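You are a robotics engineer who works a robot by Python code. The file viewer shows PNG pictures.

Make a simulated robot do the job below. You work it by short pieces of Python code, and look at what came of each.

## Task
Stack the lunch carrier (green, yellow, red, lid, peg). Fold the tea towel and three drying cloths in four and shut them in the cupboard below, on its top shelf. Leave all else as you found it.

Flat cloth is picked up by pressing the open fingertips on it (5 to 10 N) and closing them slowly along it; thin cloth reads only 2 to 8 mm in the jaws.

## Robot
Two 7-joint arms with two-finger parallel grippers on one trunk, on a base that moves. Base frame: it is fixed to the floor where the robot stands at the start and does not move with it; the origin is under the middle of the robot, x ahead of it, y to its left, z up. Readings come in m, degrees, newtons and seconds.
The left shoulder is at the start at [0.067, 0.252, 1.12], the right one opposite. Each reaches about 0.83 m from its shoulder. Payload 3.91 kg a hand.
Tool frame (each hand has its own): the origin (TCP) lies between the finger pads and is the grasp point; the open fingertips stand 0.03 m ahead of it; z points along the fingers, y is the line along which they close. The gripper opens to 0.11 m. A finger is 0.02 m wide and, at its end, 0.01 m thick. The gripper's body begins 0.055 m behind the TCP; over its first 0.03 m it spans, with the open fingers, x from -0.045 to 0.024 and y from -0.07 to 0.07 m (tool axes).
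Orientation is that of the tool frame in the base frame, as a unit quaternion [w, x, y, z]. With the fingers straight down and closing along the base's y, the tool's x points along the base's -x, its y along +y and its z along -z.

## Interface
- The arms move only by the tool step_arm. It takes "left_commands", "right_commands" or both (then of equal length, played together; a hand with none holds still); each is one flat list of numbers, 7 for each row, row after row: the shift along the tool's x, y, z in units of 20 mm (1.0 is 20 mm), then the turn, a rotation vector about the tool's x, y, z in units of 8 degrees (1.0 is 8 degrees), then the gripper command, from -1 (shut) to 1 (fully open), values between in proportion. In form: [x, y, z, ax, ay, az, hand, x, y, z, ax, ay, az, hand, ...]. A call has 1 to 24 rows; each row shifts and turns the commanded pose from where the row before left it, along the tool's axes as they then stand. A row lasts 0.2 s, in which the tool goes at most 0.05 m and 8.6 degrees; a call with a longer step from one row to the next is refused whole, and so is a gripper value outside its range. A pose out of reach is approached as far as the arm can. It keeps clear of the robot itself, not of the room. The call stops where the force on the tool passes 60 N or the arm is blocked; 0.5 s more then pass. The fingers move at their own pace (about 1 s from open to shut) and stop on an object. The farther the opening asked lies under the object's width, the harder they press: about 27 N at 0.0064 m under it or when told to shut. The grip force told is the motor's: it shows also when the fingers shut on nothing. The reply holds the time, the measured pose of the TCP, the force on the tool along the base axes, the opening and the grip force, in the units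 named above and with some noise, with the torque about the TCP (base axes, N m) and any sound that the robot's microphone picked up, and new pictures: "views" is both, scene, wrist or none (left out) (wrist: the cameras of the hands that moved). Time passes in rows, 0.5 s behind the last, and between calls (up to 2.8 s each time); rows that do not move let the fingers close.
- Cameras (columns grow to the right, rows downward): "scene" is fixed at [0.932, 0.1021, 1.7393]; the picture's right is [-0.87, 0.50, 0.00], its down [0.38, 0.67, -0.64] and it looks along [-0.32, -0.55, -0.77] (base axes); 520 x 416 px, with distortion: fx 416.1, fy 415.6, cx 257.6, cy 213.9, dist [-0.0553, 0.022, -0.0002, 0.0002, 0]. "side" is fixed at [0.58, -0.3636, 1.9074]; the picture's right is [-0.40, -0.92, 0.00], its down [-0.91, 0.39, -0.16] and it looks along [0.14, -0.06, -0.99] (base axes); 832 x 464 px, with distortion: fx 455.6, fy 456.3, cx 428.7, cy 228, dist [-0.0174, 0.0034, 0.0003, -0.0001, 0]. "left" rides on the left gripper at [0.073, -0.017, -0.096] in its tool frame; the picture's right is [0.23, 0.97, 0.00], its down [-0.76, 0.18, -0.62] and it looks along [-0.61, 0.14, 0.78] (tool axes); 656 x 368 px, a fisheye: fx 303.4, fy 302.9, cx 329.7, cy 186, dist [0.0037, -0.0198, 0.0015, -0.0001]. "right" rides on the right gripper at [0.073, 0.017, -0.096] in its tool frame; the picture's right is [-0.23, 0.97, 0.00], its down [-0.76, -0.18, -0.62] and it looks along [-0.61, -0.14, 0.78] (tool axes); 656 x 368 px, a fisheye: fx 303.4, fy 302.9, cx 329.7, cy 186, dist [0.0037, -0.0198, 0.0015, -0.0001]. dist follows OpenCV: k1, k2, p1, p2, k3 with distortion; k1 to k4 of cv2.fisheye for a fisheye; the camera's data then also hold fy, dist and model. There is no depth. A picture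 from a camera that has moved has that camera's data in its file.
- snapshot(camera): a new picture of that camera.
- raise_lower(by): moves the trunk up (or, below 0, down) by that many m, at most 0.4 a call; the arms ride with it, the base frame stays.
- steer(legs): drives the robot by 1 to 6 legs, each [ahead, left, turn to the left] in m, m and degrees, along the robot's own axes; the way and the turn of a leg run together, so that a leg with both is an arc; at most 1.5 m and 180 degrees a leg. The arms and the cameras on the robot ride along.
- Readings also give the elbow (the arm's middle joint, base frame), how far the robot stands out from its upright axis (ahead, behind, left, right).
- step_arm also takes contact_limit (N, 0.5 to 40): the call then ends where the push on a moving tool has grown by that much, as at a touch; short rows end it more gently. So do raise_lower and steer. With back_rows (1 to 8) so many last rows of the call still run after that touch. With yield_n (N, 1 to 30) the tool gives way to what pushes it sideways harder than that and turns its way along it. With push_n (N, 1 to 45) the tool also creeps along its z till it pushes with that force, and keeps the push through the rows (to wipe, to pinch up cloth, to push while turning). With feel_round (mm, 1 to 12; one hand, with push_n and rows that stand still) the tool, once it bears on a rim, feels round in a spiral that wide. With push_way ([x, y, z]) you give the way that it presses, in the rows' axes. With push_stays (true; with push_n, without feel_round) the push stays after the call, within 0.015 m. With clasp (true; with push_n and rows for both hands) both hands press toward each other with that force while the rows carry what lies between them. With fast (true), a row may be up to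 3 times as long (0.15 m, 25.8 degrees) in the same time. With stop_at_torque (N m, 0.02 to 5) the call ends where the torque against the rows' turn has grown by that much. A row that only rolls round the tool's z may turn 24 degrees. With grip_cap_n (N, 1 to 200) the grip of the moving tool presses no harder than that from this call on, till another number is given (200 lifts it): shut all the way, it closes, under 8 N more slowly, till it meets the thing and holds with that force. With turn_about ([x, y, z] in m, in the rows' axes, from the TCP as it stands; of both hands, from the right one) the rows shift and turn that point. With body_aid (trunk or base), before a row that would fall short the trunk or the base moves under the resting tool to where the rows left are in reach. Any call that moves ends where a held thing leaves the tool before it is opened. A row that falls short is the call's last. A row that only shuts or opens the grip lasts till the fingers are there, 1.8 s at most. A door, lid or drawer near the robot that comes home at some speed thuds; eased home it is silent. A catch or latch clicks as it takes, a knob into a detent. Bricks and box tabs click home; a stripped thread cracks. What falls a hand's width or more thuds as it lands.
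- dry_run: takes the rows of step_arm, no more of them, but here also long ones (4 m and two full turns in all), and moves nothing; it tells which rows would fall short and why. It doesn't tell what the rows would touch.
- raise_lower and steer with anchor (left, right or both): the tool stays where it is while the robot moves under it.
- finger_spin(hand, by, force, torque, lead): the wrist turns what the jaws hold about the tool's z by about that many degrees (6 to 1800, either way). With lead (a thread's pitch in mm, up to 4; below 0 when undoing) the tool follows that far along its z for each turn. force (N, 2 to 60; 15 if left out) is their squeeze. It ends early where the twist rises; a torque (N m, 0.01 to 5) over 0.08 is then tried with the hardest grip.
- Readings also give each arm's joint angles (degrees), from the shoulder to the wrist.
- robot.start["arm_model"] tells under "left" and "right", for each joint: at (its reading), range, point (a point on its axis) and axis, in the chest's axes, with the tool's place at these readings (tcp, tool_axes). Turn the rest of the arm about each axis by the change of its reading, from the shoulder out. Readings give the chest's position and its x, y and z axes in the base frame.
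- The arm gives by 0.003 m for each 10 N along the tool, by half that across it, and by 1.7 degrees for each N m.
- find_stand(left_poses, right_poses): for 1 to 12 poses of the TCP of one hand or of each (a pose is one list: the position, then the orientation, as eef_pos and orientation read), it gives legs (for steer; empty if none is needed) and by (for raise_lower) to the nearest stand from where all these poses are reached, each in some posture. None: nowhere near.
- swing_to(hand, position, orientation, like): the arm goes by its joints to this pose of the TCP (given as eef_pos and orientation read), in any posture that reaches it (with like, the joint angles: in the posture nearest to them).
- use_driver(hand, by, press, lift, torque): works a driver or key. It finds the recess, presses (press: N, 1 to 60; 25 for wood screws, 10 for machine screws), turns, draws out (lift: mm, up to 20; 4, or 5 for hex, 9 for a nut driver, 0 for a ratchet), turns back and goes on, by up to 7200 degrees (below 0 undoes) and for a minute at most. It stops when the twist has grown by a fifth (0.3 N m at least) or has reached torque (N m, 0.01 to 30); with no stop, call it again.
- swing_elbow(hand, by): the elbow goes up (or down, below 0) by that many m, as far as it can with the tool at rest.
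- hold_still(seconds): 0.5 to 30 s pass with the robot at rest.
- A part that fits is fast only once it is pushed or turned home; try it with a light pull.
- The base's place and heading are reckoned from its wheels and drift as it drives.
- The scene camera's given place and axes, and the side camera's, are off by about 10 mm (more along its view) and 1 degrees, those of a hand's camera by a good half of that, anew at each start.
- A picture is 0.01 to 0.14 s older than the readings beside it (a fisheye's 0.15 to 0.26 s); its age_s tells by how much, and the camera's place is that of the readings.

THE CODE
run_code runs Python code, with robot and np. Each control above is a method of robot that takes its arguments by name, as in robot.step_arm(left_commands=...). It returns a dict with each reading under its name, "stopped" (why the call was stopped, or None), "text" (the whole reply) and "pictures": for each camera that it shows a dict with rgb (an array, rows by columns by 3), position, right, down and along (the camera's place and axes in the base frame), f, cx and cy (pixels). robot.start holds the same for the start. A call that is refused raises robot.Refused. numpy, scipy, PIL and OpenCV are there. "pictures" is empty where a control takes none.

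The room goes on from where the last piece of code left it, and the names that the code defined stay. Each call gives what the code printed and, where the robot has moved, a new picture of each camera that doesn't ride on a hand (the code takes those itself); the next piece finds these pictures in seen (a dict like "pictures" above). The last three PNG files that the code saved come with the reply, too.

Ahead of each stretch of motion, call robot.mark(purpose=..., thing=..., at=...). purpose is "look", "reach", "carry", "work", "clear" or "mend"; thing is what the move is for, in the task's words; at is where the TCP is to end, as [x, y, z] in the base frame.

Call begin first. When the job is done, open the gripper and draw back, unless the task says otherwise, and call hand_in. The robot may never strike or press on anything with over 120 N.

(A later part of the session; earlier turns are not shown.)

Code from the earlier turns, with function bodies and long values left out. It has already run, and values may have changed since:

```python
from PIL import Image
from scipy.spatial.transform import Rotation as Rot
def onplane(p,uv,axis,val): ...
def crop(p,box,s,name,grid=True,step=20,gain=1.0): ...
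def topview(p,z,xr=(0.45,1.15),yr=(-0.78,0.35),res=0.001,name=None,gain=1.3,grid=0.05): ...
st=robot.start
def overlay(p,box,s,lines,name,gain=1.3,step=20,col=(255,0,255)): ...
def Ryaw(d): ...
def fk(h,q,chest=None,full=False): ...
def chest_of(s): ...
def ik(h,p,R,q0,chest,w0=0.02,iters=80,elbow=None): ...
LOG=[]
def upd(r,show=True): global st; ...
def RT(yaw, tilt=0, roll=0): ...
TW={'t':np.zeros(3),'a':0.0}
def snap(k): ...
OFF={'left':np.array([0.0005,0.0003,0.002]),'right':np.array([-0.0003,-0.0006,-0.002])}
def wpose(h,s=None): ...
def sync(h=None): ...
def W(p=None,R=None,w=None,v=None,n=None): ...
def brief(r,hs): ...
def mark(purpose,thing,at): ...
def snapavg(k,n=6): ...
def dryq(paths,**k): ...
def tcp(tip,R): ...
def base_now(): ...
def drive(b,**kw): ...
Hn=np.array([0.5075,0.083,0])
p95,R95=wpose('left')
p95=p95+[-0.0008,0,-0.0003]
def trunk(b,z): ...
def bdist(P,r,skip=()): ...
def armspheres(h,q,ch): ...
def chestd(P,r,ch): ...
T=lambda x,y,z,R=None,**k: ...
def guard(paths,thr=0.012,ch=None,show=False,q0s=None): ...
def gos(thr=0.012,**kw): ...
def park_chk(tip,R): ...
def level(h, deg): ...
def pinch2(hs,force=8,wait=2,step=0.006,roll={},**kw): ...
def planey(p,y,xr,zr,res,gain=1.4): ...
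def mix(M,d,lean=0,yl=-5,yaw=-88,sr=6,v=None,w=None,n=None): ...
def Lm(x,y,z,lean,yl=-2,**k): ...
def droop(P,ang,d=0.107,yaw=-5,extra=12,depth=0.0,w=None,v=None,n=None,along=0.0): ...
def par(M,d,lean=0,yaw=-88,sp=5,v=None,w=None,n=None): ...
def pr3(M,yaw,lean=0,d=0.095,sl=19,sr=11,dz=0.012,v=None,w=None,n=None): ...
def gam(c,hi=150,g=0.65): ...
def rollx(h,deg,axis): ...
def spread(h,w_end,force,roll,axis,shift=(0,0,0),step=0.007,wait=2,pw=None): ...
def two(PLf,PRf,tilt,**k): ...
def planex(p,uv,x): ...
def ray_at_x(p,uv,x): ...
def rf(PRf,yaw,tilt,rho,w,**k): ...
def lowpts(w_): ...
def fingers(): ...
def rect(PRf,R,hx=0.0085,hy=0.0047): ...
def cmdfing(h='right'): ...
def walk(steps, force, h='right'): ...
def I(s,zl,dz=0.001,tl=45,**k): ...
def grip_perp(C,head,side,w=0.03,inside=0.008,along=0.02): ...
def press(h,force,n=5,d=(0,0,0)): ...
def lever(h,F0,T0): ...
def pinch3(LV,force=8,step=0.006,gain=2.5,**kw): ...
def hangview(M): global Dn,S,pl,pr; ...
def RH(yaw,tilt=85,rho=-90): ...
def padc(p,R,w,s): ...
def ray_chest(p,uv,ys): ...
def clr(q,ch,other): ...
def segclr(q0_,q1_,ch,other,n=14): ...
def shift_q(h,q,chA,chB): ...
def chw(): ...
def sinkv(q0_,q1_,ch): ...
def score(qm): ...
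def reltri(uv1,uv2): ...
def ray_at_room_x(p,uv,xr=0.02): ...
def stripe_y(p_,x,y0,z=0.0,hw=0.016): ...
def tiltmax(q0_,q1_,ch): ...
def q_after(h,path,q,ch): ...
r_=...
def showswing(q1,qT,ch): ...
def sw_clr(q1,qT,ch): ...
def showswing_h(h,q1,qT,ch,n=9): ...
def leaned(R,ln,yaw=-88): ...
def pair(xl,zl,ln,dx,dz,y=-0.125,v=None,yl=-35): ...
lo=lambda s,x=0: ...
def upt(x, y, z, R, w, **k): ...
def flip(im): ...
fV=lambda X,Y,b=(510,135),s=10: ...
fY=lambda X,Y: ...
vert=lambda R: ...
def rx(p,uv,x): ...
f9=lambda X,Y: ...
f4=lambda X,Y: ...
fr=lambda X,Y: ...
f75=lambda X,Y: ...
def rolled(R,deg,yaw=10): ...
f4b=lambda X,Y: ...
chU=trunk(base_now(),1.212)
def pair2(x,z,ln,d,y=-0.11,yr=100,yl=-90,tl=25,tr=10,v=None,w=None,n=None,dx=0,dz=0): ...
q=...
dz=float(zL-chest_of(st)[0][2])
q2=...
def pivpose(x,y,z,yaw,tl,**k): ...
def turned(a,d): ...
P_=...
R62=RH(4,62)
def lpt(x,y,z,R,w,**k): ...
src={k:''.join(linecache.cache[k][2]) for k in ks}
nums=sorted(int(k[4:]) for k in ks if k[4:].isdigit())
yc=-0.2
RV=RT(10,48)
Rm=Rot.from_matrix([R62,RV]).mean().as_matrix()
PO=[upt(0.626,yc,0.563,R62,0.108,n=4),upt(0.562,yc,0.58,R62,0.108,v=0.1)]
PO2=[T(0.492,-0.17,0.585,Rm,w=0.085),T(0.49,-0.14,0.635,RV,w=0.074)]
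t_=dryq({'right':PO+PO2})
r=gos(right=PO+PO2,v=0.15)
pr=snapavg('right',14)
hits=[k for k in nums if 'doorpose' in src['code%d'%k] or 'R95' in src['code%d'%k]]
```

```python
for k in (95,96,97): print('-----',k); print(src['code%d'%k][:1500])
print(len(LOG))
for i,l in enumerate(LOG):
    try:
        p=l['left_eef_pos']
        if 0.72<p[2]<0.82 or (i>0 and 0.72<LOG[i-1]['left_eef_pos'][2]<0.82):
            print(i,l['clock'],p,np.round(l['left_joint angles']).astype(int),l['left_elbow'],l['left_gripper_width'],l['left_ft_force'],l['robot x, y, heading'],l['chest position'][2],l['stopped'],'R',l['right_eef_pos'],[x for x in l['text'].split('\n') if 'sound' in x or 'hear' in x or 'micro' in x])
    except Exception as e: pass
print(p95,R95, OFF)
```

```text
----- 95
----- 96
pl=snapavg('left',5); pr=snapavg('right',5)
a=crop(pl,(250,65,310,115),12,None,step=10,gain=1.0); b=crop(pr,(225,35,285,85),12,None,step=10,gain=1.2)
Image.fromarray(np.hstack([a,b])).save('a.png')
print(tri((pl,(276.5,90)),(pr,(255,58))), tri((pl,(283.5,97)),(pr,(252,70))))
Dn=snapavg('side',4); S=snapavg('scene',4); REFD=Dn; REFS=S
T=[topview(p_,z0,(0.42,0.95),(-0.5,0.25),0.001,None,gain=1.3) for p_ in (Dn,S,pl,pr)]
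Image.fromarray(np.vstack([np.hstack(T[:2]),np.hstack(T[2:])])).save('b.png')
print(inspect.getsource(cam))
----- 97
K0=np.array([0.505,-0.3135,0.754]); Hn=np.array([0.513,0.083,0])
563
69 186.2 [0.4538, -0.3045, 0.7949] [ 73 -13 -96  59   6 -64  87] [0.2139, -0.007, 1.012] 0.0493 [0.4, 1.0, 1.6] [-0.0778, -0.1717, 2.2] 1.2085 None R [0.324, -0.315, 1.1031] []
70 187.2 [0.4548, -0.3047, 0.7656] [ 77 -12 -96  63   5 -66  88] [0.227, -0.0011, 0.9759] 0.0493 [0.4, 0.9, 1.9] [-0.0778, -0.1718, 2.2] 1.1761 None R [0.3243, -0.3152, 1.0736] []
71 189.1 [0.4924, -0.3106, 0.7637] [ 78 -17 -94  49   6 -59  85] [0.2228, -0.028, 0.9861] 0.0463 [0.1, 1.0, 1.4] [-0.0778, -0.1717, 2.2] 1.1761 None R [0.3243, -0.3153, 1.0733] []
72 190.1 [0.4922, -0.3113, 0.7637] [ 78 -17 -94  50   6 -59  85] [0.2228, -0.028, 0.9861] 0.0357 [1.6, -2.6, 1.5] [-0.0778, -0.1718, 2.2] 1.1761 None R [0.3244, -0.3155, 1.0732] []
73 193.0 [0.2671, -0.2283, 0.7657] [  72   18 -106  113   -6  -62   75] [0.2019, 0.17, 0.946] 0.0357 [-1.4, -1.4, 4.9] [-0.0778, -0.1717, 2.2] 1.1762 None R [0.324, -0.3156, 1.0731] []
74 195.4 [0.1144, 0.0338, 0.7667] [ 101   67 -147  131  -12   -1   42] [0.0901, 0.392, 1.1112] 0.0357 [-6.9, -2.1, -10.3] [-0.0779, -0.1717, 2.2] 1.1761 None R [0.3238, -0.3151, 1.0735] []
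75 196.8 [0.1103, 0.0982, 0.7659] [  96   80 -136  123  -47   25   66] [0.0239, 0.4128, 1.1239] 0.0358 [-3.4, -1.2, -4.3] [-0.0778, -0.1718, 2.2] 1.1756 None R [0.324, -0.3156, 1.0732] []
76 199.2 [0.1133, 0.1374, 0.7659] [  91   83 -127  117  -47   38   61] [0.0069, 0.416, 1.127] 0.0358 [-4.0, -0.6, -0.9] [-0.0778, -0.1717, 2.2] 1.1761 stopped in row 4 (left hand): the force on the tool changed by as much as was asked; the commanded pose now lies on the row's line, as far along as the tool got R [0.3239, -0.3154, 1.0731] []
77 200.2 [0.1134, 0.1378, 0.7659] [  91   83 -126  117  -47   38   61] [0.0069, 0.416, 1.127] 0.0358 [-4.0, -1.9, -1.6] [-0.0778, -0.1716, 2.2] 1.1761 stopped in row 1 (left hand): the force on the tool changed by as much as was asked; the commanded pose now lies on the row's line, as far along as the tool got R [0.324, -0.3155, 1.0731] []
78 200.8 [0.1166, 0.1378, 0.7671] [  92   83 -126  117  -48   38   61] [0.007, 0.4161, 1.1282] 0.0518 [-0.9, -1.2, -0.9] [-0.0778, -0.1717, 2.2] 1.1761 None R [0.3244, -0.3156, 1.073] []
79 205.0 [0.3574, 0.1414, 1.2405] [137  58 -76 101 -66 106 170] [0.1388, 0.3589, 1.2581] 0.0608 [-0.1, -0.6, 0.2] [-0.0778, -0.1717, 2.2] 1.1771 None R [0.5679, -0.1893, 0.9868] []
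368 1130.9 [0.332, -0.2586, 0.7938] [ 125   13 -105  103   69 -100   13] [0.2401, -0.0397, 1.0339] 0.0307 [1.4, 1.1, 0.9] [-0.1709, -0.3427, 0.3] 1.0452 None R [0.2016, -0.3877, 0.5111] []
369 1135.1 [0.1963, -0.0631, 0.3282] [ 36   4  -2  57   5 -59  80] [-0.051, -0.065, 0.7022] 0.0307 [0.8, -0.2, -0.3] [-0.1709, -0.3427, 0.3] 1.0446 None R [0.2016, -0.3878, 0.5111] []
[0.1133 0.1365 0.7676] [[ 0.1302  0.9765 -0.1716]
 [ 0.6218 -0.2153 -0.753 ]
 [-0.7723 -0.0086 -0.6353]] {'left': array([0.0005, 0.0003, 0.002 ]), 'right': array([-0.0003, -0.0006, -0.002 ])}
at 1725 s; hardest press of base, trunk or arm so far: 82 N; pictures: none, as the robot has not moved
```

```python
bD=np.array([-0.078,-0.172,2.0]); zD=1.176; chD=trunk(bD,zD)
def facept(a,r,z,off=0.0):
    return Hn+Ryaw(2.2-a)@np.array([-off,-r,0])+[0,0,z]
def pushpose(a,r=0.33,z=0.765,off=0.009,t0=50,t1=42,d0=-8,d1=15):
    f=np.clip(a/95,0,1); R=RT(2.2-a+d0+(d1-d0)*f,t0+(t1-t0)*f)
    return tcp(facept(a,r,z,off),R),R
qL=np.array(st['left_joint angles']); qL2=shift_q('left',qL,chw(),trunk(base_now(),zD)); print(qL2.round(),fk('left',qL2,chD)[0].round(3))
def follow(h,poses,q,ch,w0=0.0,show=True,skip=('door',)):
    p0,R0=fk(h,q,ch)
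    for nm,(p,R) in poses:
        rv=Rot.from_matrix(R@R0.T).as_rotvec(); n=max(2,int(np.linalg.norm(p-p0)/0.015),int(np.linalg.norm(rv)/0.08)); mx=0
        for t in np.linspace(0,1,n+1)[1:]:
            qn,ep,er,_=ik(h,p0+(p-p0)*t,Rot.from_rotvec(rv*t).as_matrix()@R0,q,ch,w0=w0,iters=25); mx=max(mx,np.abs(qn-q).max()); q=qn
        p0,R0=p,R; P_,r_=armspheres(h,q,ch)
        if show: print('  ',nm,p.round(3),np.round(q).astype(int),'elbow',P_[4].round(2),'err %.3f step %.0f'%(ep,mx),'%.3f %s'%bdist(P_,r_,skip),'chest %.3f'%chestd(P_,r_,ch))
    return q
for kw in (dict(),dict(r=0.28),dict(r=0.30,t1=38,d1=10,z=0.78)):
    print(kw); p1,R1=pushpose(95,**{**kw,'off':0.04})
    poses=[('m1',(np.array([0.30,0.19,1.0]),RT(-76,33))),('m2',(p1+[0,0.03,0.11],R1)),('pre',(p1,R1))]+[(a,pushpose(a,**kw)) for a in (95,85,75,65,55,45,30,15,0)]
    follow('left',poses,qL2,chD)
```

```text
[  95.   50.  -34.  105.  103. -108.  -24.] [0.379 0.107 1.158]
{}
   m1 [0.3  0.19 1.  ] [ 47  88 -23 120 113 -69 -51] elbow [-0.01  0.41  1.15] err 0.000 step 5 0.177 counter13 chest 0.183
   m2 [0.176 0.189 0.897] [ 45 108 -63 131 138 -33 -96] elbow [-0.06  0.41  1.25] err 0.000 step 7 0.231 counter13 chest 0.179
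   pre [0.176 0.159 0.787] [ 36  90 -64 123 120 -25 -89] elbow [-0.03  0.42  1.15] err 0.000 step 3 0.227 counter13 chest 0.183
   95 [0.174 0.128 0.787] [ 36  88 -64 126 105 -23 -73] elbow [-0.02  0.41  1.13] err 0.000 step 8 0.230 counter13 chest 0.183
   85 [0.172 0.07  0.787] [ 34  81 -64 133  61 -20 -26] elbow [-0.02  0.41  1.09] err 0.000 step 17 0.241 counter13 chest 0.156
   75 [0.18  0.012 0.787] [ 26  69 -56 137  32 -32   3] elbow [-0.02  0.38  1.03] err 0.000 step 13 0.244 counter13 chest 0.127
   65 [ 0.198 -0.043  0.786] [ 23  54 -54 137  19 -45  13] elbow [-0.02  0.34  0.95] err 0.000 step 5 0.237 counter13 chest 0.097
   55 [ 0.225 -0.094  0.786] [ 24  39 -54 134  10 -56  17] elbow [-0.02  0.27  0.89] err 0.000 step 5 0.221 counter13 chest 0.070
   45 [ 0.26  -0.139  0.786] [ 26  26 -54 127   1 -63  21] elbow [-0.01  0.2   0.86] err 0.000 step 5 0.197 counter13 chest 0.066
   30 [ 0.326 -0.194  0.785] [ 30   9 -53 113  -9 -66  27] elbow [0.02 0.11 0.84] err 0.000 step 3 0.147 counter13 chest 0.032
   15 [ 0.404 -0.23   0.785] [ 37  -4 -49  95 -18 -65  34] elbow [0.07 0.04 0.85] err 0.000 step 4 0.085 counter13 chest -0.003
   0 [ 0.488 -0.245  0.784] [ 48 -15 -44  72 -27 -61  45] elbow [ 0.12 -0.02  0.89] err 0.000 step 5 0.017 counter13 chest -0.015
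{'r': 0.28}
   m1 [0.3  0.19 1.  ] [ 47  88 -23 120 113 -69 -51] elbow [-0.01  0.41  1.15] err 0.000 step 5 0.177 counter13 chest 0.183
   m2 [0.226 0.186 0.897] [ 38 101 -49 125 132 -38 -85] elbow [-0.03  0.41  1.21] err 0.000 step 6 0.182 counter13 chest 0.183
   pre [0.226 0.156 0.787] [ 32  83 -51 117 113 -34 -79] elbow [-0.02  0.41  1.11] err 0.000 step 3 0.177 counter13 chest 0.181
   95 [0.224 0.125 0.787] [ 34  80 -53 120 102 -33 -68] elbow [-0.01  0.41  1.09] err 0.000 step 6 0.180 counter13 chest 0.179
   85 [0.222 0.076 0.787] [ 34  76 -56 127  76 -27 -38] elbow [-0.01  0.4   1.07] err 0.000 step 11 0.192 counter13 chest 0.176
   75 [0.228 0.027 0.787] [ 30  67 -52 131  49 -33  -9] elbow [-0.01  0.38  1.02] err 0.000 step 11 0.196 counter13 chest 0.166
   65 [ 0.242 -0.02   0.786] [ 27  55 -48 132  32 -43   5] elbow [-0.01  0.34  0.96] err 0.000 step 6 0.192 counter13 chest 0.134
   55 [ 0.265 -0.063  0.786] [ 26  42 -48 130  20 -53  12] elbow [-0.01  0.29  0.91] err 0.000 step 4 0.180 counter13 chest 0.107
   45 [ 0.294 -0.102  0.786] [ 27  30 -48 125  11 -59  17] elbow [0.   0.23 0.87] err 0.000 step 4 0.162 counter13 chest 0.089
   30 [ 0.35  -0.15   0.785] [ 31  14 -48 114  -2 -64  23] elbow [0.03 0.14 0.85] err 0.000 step 4 0.122 counter13 chest 0.047
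   15 [ 0.415 -0.181  0.785] [ 36   2 -45  99 -13 -64  30] elbow [0.06 0.07 0.85] err 0.000 step 4 0.072 counter13 chest 0.013
   0 [ 0.486 -0.195  0.784] [ 44  -8 -41  81 -23 -62  40] elbow [0.11 0.02 0.87] err 0.000 step 5 0.017 counter13 chest -0.005
{'r': 0.3, 't1': 38, 'd1': 10, 'z': 0.78}
   m1 [0.3  0.19 1.  ] [ 47  88 -23 120 113 -69 -51] elbow [-0.01  0.41  1.15] err 0.000 step 5 0.177 counter13 chest 0.183
   m2 [0.207 0.186 0.914] [ 40 105 -48 129 128 -42 -83] elbow [-0.04  0.41  1.23] err 0.000 step 6 0.201 counter13 chest 0.181
   pre [0.207 0.156 0.804] [ 32  87 -50 122 106 -37 -74] elbow [-0.02  0.41  1.13] err 0.000 step 3 0.190 counter13 chest 0.182
   95 [0.206 0.125 0.804] [ 33  83 -50 125  96 -37 -64] elbow [-0.01  0.41  1.11] err 0.000 step 5 0.192 counter13 chest 0.181
   85 [0.204 0.073 0.803] [ 32  78 -52 132  73 -34 -36] elbow [-0.01  0.4   1.08] err 0.000 step 10 0.204 counter13 chest 0.177
   75 [0.211 0.021 0.803] [ 30  68 -50 136  50 -40 -11] elbow [-0.01  0.38  1.02] err 0.000 step 9 0.207 counter13 chest 0.152
   65 [ 0.226 -0.029  0.802] [ 28  54 -49 136  34 -50   3] elbow [-0.    0.34  0.96] err 0.000 step 6 0.202 counter13 chest 0.123
   55 [ 0.25  -0.075  0.802] [ 28  41 -49 134  22 -59  11] elbow [0.   0.28 0.9 ] err 0.000 step 5 0.189 counter13 chest 0.096
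   45 [ 0.282 -0.117  0.801] [ 30  28 -50 128  12 -65  17] elbow [0.01 0.22 0.87] err 0.000 step 4 0.169 counter13 chest 0.086
   30 [ 0.341 -0.167  0.801] [ 33  13 -50 116  -1 -69  24] elbow [0.04 0.14 0.85] err 0.000 step 3 0.127 counter13 chest 0.043
   15 [ 0.411 -0.201  0.8  ] [ 39   0 -48 100 -12 -68  32] elbow [0.08 0.06 0.85] err 0.000 step 4 0.073 counter13 chest 0.010
   0 [ 0.487 -0.215  0.799] [ 47 -10 -44  80 -22 -64  42] elbow [0.12 0.01 0.88] err 0.000 step 5 0.011 counter13 chest -0.006
at 1725 s; hardest press of base, trunk or arm so far: 82 N; pictures: none, as the robot has not moved
```

```python
PRo=[T(0.41,-0.20,0.675,RT(12,43),w=0.08),W((0.35,-0.30,0.78),RT(15,38),0.09),W((0.335,-0.36,0.86),RT(18,34),0.10)]
print(guard({'right':PRo},0.02,ch=chw(),show=True)); t_=dryq({'right':PRo}); print(t_); assert 'every row' in t_
chU=trunk(base_now(),zD)
q=q_after('right',PRo,np.array(st['right_joint angles']),chw()); q2=shift_q('right',q,chw(),chU); print(q.round(),q2.round(),bdist(*armspheres('right',q2,chU)),bdist(*armspheres('right',q2,chD)), fk('right',q2,chD)[0])
print(bdist(*armspheres('left',qL2,chU)),bdist(*armspheres('left',qL2,chD)))
mark('clear','red drying cloth',PRo[-1]['p'])
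r=gos(right=PRo,v=0.22)
dz=float(zD-chest_of(st)[0][2])
for h in ('left','right'):
    q2=shift_q(h,np.array(st[h+'_joint angles']),chw(),chU); d_=bdist(*armspheres(h,q2,chU)); print(h,q2.round(),d_); assert d_[0]>0.02
mark('reach','cupboard door',wpose('left')[0]+[0,0,dz])
r=robot.raise_lower(by=dz); upd(r,False); sync(); brief(r,['left','right']); print(r['stopped'],chest_of(st)[0]); assert 'leant' not in r['text']
print(st['stands out'])
```

```text
right 0 [ 0.39  -0.204  0.697] min 0.124 counter14 [ 24   6 -36 133 -21 -83  25] elbow [ 0.06 -0.42  0.7 ] err 0.000
   right 1 [ 0.35 -0.3   0.78] min 0.079 counter14 [  31    0  -19  139   -9 -103    6] elbow [ 0.1  -0.39  0.7 ] err 0.080
   right 2 [ 0.335 -0.36   0.86 ] min 0.026 counter14 [  43  -23    8  139  -16 -112  -33] elbow [ 0.15 -0.26  0.73] err 0.139
(np.float64(0.025714702879916514), 'right2counter14')
right hand would fall short: row 6, 7, 8, 9, 10, 11, 12 (row 6: joint 4 at its end ; short by 0.004 m and 0.0 degrees; the last pose is in reach with the trunk moved by 0.2 m)
Traceback (most recent call last):
  File "code623", line 2, in <module>
    print(guard({'right':PRo},0.02,ch=chw(),show=True)); t_=dryq({'right':PRo}); print(t_); assert 'every row' in t_
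                                                                                                   ^^^^^^^^^^^^^^^^^
AssertionError
at 1725 s; hardest press of base, trunk or arm so far: 82 N; pictures: scene, side
```

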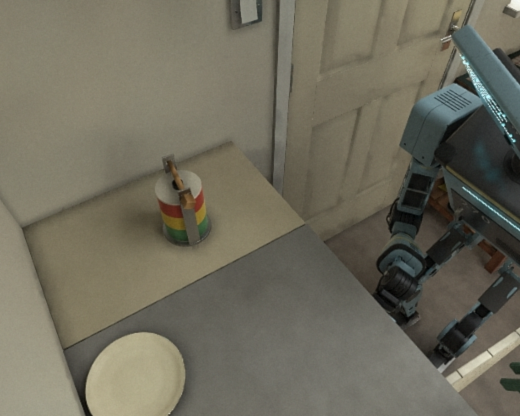

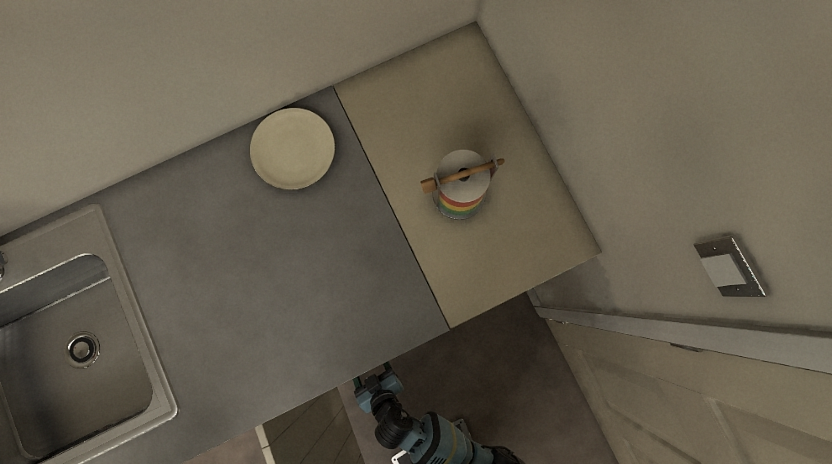

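```python
PRo=[T(0.42,-0.21,0.61,RT(8,42),w=0.08),W((0.32,-0.33,0.585),RT(5,32),0.09),W((0.28,-0.41,0.55),RT(3,26),0.10)]
print(guard({'right':PRo},0.02,ch=chw(),show=True)); t_=dryq({'right':PRo}); print(t_); assert 'every row' in t_
chU=trunk(base_now(),zD)
q=q_after('right',PRo,np.array(st['right_joint angles']),chw()); q2=shift_q('right',q,chw(),chU); print(q.round(),q2.round(),bdist(*armspheres('right',q2,chU)),bdist(*armspheres('right',q2,chD)), fk('right',q2,chD)[0])
P_,r_=armspheres('right',q,chw()); print(P_.round(2), chestd(P_,r_,chw()))
print(bdist(*armspheres('left',qL2,chU)),bdist(*armspheres('left',qL2,chD)))
```

```text
right 0 [ 0.4   -0.213  0.632] min 0.133 counter10 [ 22   7 -34 122 -23 -73  32] elbow [ 0.05 -0.43  0.7 ] err 0.000
   right 1 [ 0.32  -0.33   0.585] min 0.154 rwall14 [  5  22 -23 131 -12 -69  35] elbow [-0.03 -0.52  0.75] err 0.000
   right 2 [ 0.28 -0.41  0.55] min 0.126 wall4 [ -5  31 -13 129  -1 -61  38] elbow [-0.05 -0.58  0.79] err 0.000
(np.float64(0.12583251472288742), 'right2wall4')
every row is in reach
Traceback (most recent call last):
  File "code624", line 4, in <module>
    q=q_after('right',PRo,np.array(st['right_joint angles']),chw()); q2=shift_q('right',q,chw(),chU); print(q.round(),q2.round(),bdist(*armspheres('right',q2,chU)),bdist(*armspheres('right',q2,chD)), fk('right',q2,chD)[0])
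  File "code436", line 5, in q_after
    for t in np.linspace(0,1,9)[1:]: q=ik(h,p0+(w_['p']-p0)*t,Rot.from_rotvec(rv*t).as_matrix()@R0,q,ch,w0=0.0,iters=25)[0]
                                                ~~~~~~~^~~
TypeError: unsupported operand type(s) for -: 'tuple' and 'tuple'
at 1725 s; hardest press of base, trunk or arm so far: 82 N; pictures: scene, side
```

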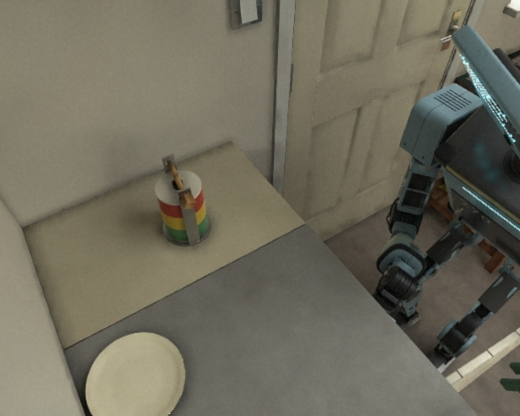

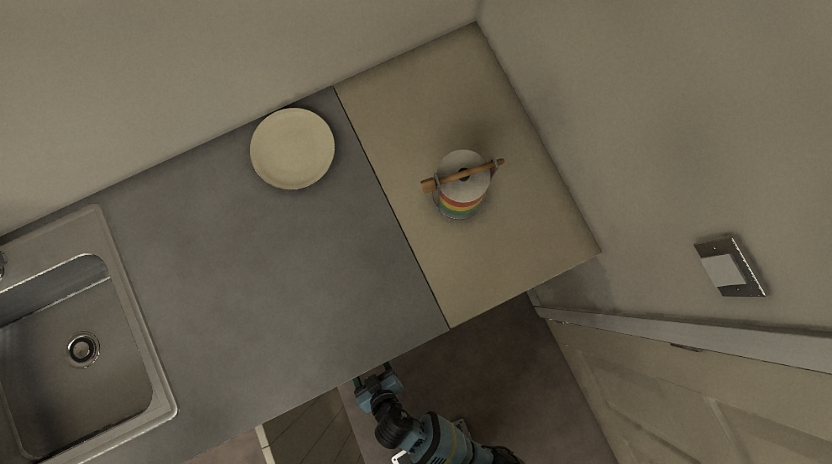

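```python
PRo=[T(0.42,-0.21,0.61,RT(8,42),w=0.08),W(np.array((0.33,-0.32,0.585)),RT(5,33),0.09),W(np.array((0.29,-0.39,0.55)),RT(5,28),0.10)]
chU=trunk(base_now(),zD)
q=q_after('right',PRo,np.array(st['right_joint angles']),chw()); q2=shift_q('right',q,chw(),chU); print(q.round(),q2.round(),bdist(*armspheres('right',q2,chU)),bdist(*armspheres('right',q2,chD)), fk('right',q2,chD)[0])
P_,r_=armspheres('right',q2,chD); print(P_.round(2), chestd(P_,r_,chD))
print('dist from hinge',(np.linalg.norm((P_-Hn)[:,:2],axis=1)-r_).round(2))
print(bdist(*armspheres('left',qL2,chU)),bdist(*armspheres('left',qL2,chD)))
S=snap('scene')
for y in (-0.70,-0.74,-0.78): print(y,onplane(S,(446,40),1,y).round(3))
```

```text
[ -3.  30. -16. 128.  -4. -60.  37.] [ -8.  30. -18. 125.  -2. -62.  37.] (np.float64(0.13325753344996893), 'wall4') (np.float64(0.1281273309202406), 'wall4') [ 0.2133 -0.4257  0.6808]
[[-0.01 -0.42  1.17]
 [-0.04 -0.46  1.1 ]
 [-0.07 -0.5   1.04]
 [-0.11 -0.54  0.97]
 [-0.14 -0.58  0.9 ]
 [-0.08 -0.55  0.89]
 [-0.03 -0.52  0.88]
 [ 0.01 -0.5   0.87]
 [ 0.04 -0.48  0.87]
 [ 0.09 -0.45  0.86]
 [ 0.12 -0.43  0.85]
 [ 0.15 -0.43  0.8 ]
 [ 0.1  -0.41  0.73]
 [ 0.18 -0.39  0.76]
 [ 0.18 -0.47  0.76]] 0.07931182545642619
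dist from hinge [0.64 0.72 0.77 0.82 0.86 0.82 0.75 0.7  0.66 0.63 0.58 0.58 0.62 0.53
 0.6 ]
(np.float64(0.21586632002242798), 'door0') (np.float64(0.2254591821623018), 'door0')
-0.7 [-0.269 -0.7    1.048]
-0.74 [-0.327 -0.74   1.015]
-0.78 [-0.385 -0.78   0.981]
at 1725 s; hardest press of base, trunk or arm so far: 82 N; pictures: none, as the robot has not moved
```

```python
PRo=[T(0.42,-0.21,0.61,RT(8,42),w=0.08),W(np.array((0.34,-0.31,0.585)),RT(5,34),0.09),W(np.array((0.305,-0.375,0.56)),RT(5,30),0.10)]
print(guard({'right':PRo},0.02,ch=chw())); t_=dryq({'right':PRo}); print(t_); assert 'every row' in t_
mark('clear','red drying cloth',PRo[-1]['p'])
r=gos(right=PRo,v=0.22)
dz=float(zD-chest_of(st)[0][2])
for h in ('left','right'):
    q2=shift_q(h,np.array(st[h+'_joint angles']),chw(),chU); d_=bdist(*armspheres(h,q2,chU)); print(h,q2.round(),d_,armspheres(h,q2,chD)[0][4].round(2)); assert d_[0]>0.02
mark('reach','cupboard door',wpose('left')[0]+[0,0,dz])
r=robot.raise_lower(by=dz); upd(r,False); sync(); brief(r,['left','right']); print(r['stopped'],chest_of(st)[0]); assert 'leant' not in r['text']
print(st['stands out'])
pr=snapavg('right',4); Image.fromarray(flip(gam(crop(pr,(0,0,656,368),2.5,None,step=1000),hi=200,g=0.75))).save('a.png')
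```

```text
(np.float64(0.13286083844297955), 'right0counter10')
every row is in reach
clearance 0.134 right0counter10
right pos [ 0.3061 -0.3762  0.5614] z [ 0.49  0.04 -0.87] y [-0.09  1.   -0.  ] w 0.1001 gf 0.1 F [-1.4, -1.6, -2.4] T [0.21, -0.31, 0.12] q [  0  27 -17 129  -5 -64  35] elbow [-0.0389, -0.542, 0.7678]
  > right joints allow a turn about the tool's z of: [80.0, -300.0]
  > hardest press of base, trunk or arm so far: 82 N
  > stops so far: 2
left [  95.   50.  -34.  105.  103. -108.  -24.] (np.float64(0.21586632002242798), 'door0') [0.18 0.34 1.12]
right [ -5.  28. -19. 126.  -3. -65.  35.] (np.float64(0.14620432572084258), 'wall4') [-0.13 -0.57  0.89]
left pos [0.4145 0.1549 1.1593] z [ 0.13 -0.45 -0.88] y [ 0.96  0.29 -0.01] w 0.0283 gf 0.1 F [0.7, -1.5, -0.5] T [0.14, 0.06, 0.03] q [  93   46  -29  104  100 -112  -23] elbow [0.2048, 0.3741, 1.1021]
right pos [ 0.3058 -0.3753  0.6919] z [ 0.49  0.04 -0.87] y [-0.09  1.   -0.  ] w 0.1001 gf 0.0 F [-1.6, -1.6, -1.9] T [0.21, -0.31, 0.12] q [ -7  18 -11 127  -2 -65  23] elbow [-0.0681, -0.4951, 0.877]
  > hardest press of base, trunk or arm so far: 82 N
  > stops so far: 2
None [ 0.0121 -0.136   1.1726]
[0.52, 0.28, 0.56, 0.41]
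at 1730 s; hardest press of base, trunk or arm so far: 82 N; pictures: scene, side, a.png
```

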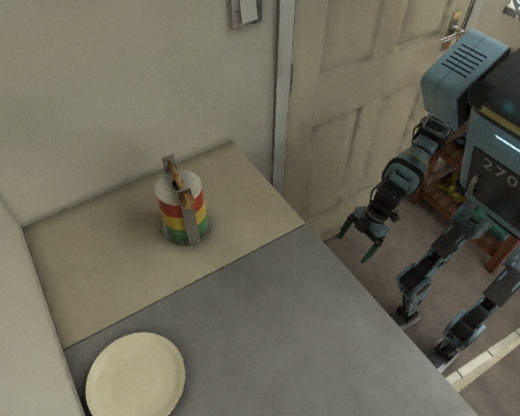

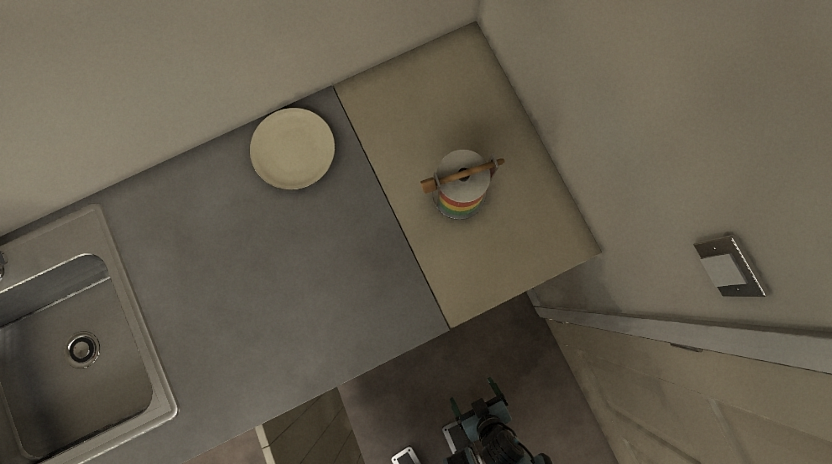

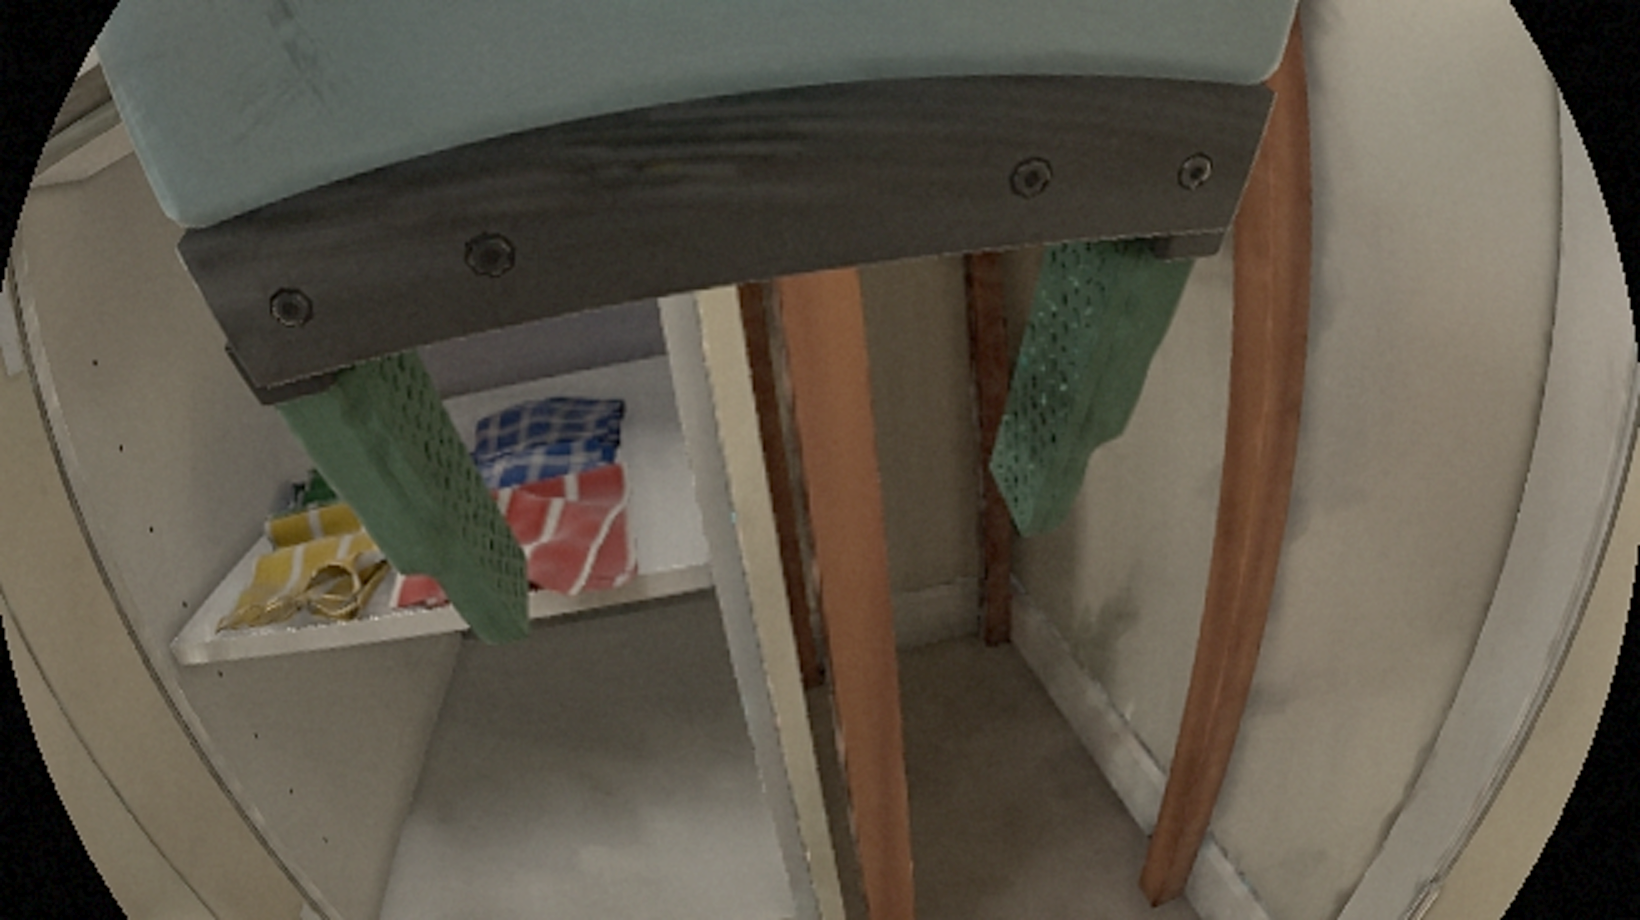

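```python
pr=snapavg('right',14)
Image.fromarray(flip(gam(crop(pr,(385,100,585,225),9,None,step=1000),hi=220,g=0.8))).save('a.png')
topview(pr,0.53,(0.52,0.98),(-0.36,0.09),0.0005,'b.png',gain=1.5);
print(pr['position'])
```

```text
[ 0.1903 -0.376   0.7401]
at 1730 s; hardest press of base, trunk or arm so far: 82 N; pictures: a.png, b.png
```

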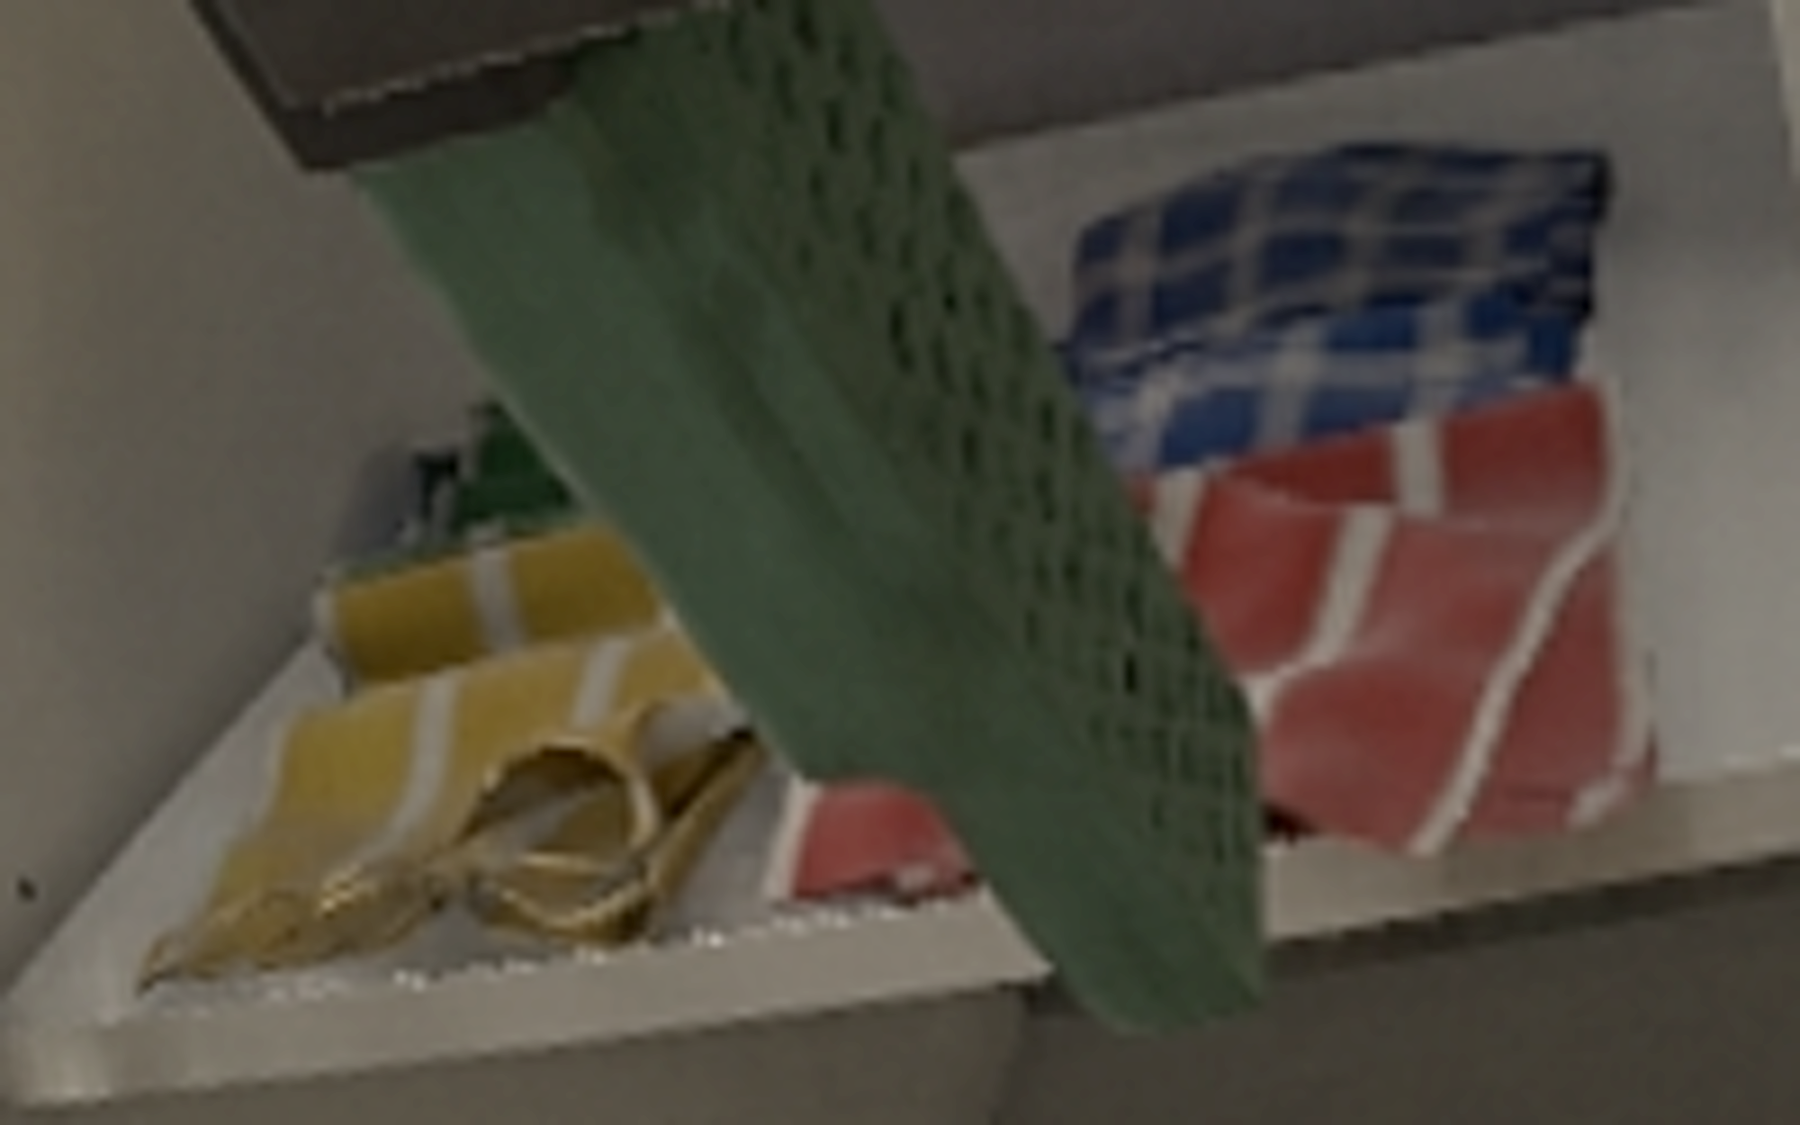

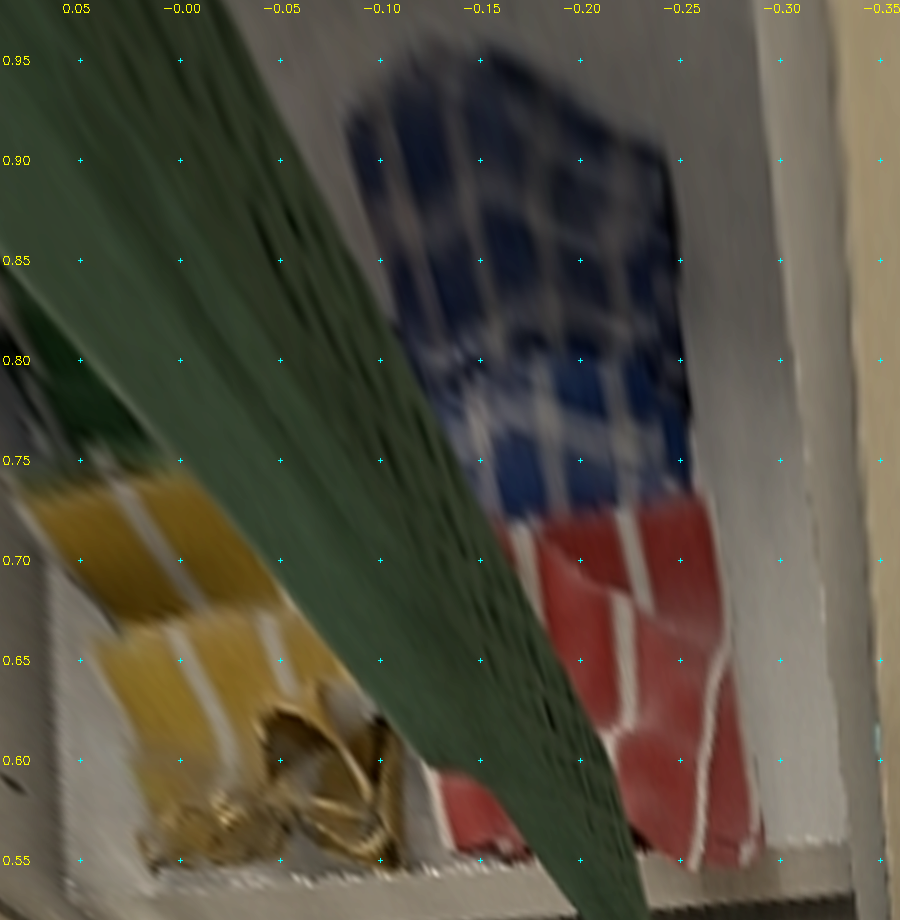

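```python
mark('reach','cupboard door',(0.379,0.107,1.158))
r=drive((-0.08,-0.172,2.0)); assert 'leant' not in r['text']
brief(r,['left','right'])
Dn=snapavg('side',3); pl=snapavg('left',3)
door_top=lambda a:[np.array([facept(a,0.0,0.868),facept(a,0.44,0.868),facept(a,0.44,0.868,-0.02),facept(a,0.0,0.868,-0.02)])]
ln=[np.array([facept(94.6,r_,0.868,o) for r_ in np.linspace(0,0.44,15)]) for o in (0,-0.02)]
overlay(pl,(0,0,656,368),2.5,ln,'a.png',gain=1.2,step=50)
overlay(Dn,(220,370,420,464),7,ln,'b.png',gain=1.5,step=20);
```

```text
stopped None base [-0.0787 -0.1711  2.1303]
  > hardest press of base, trunk or arm so far: 82 N
  > stops so far: 2
left pos [0.3777 0.1069 1.1608] z [ 0.1  -0.46 -0.88] y [ 0.98  0.21 -0.  ] w 0.0283 gf 0.1 F [0.6, -1.0, -0.3] T [0.11, 0.07, 0.0] q [  93   46  -29  104  100 -112  -23] elbow [0.186, 0.341, 1.1028]
right pos [ 0.2276 -0.4134  0.6923] z [ 0.49  0.   -0.87] y [-0.01  1.   -0.  ] w 0.1001 gf 0.0 F [-1.6, -1.8, -2.4] T [0.21, -0.33, 0.13] q [ -7  18 -11 127  -2 -65  23] elbow [-0.1559, -0.5029, 0.8769]
  > hardest press of base, trunk or arm so far: 82 N
  > stops so far: 2
at 1731 s; hardest press of base, trunk or arm so far: 82 N; pictures: scene, side, a.png, b.png
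```

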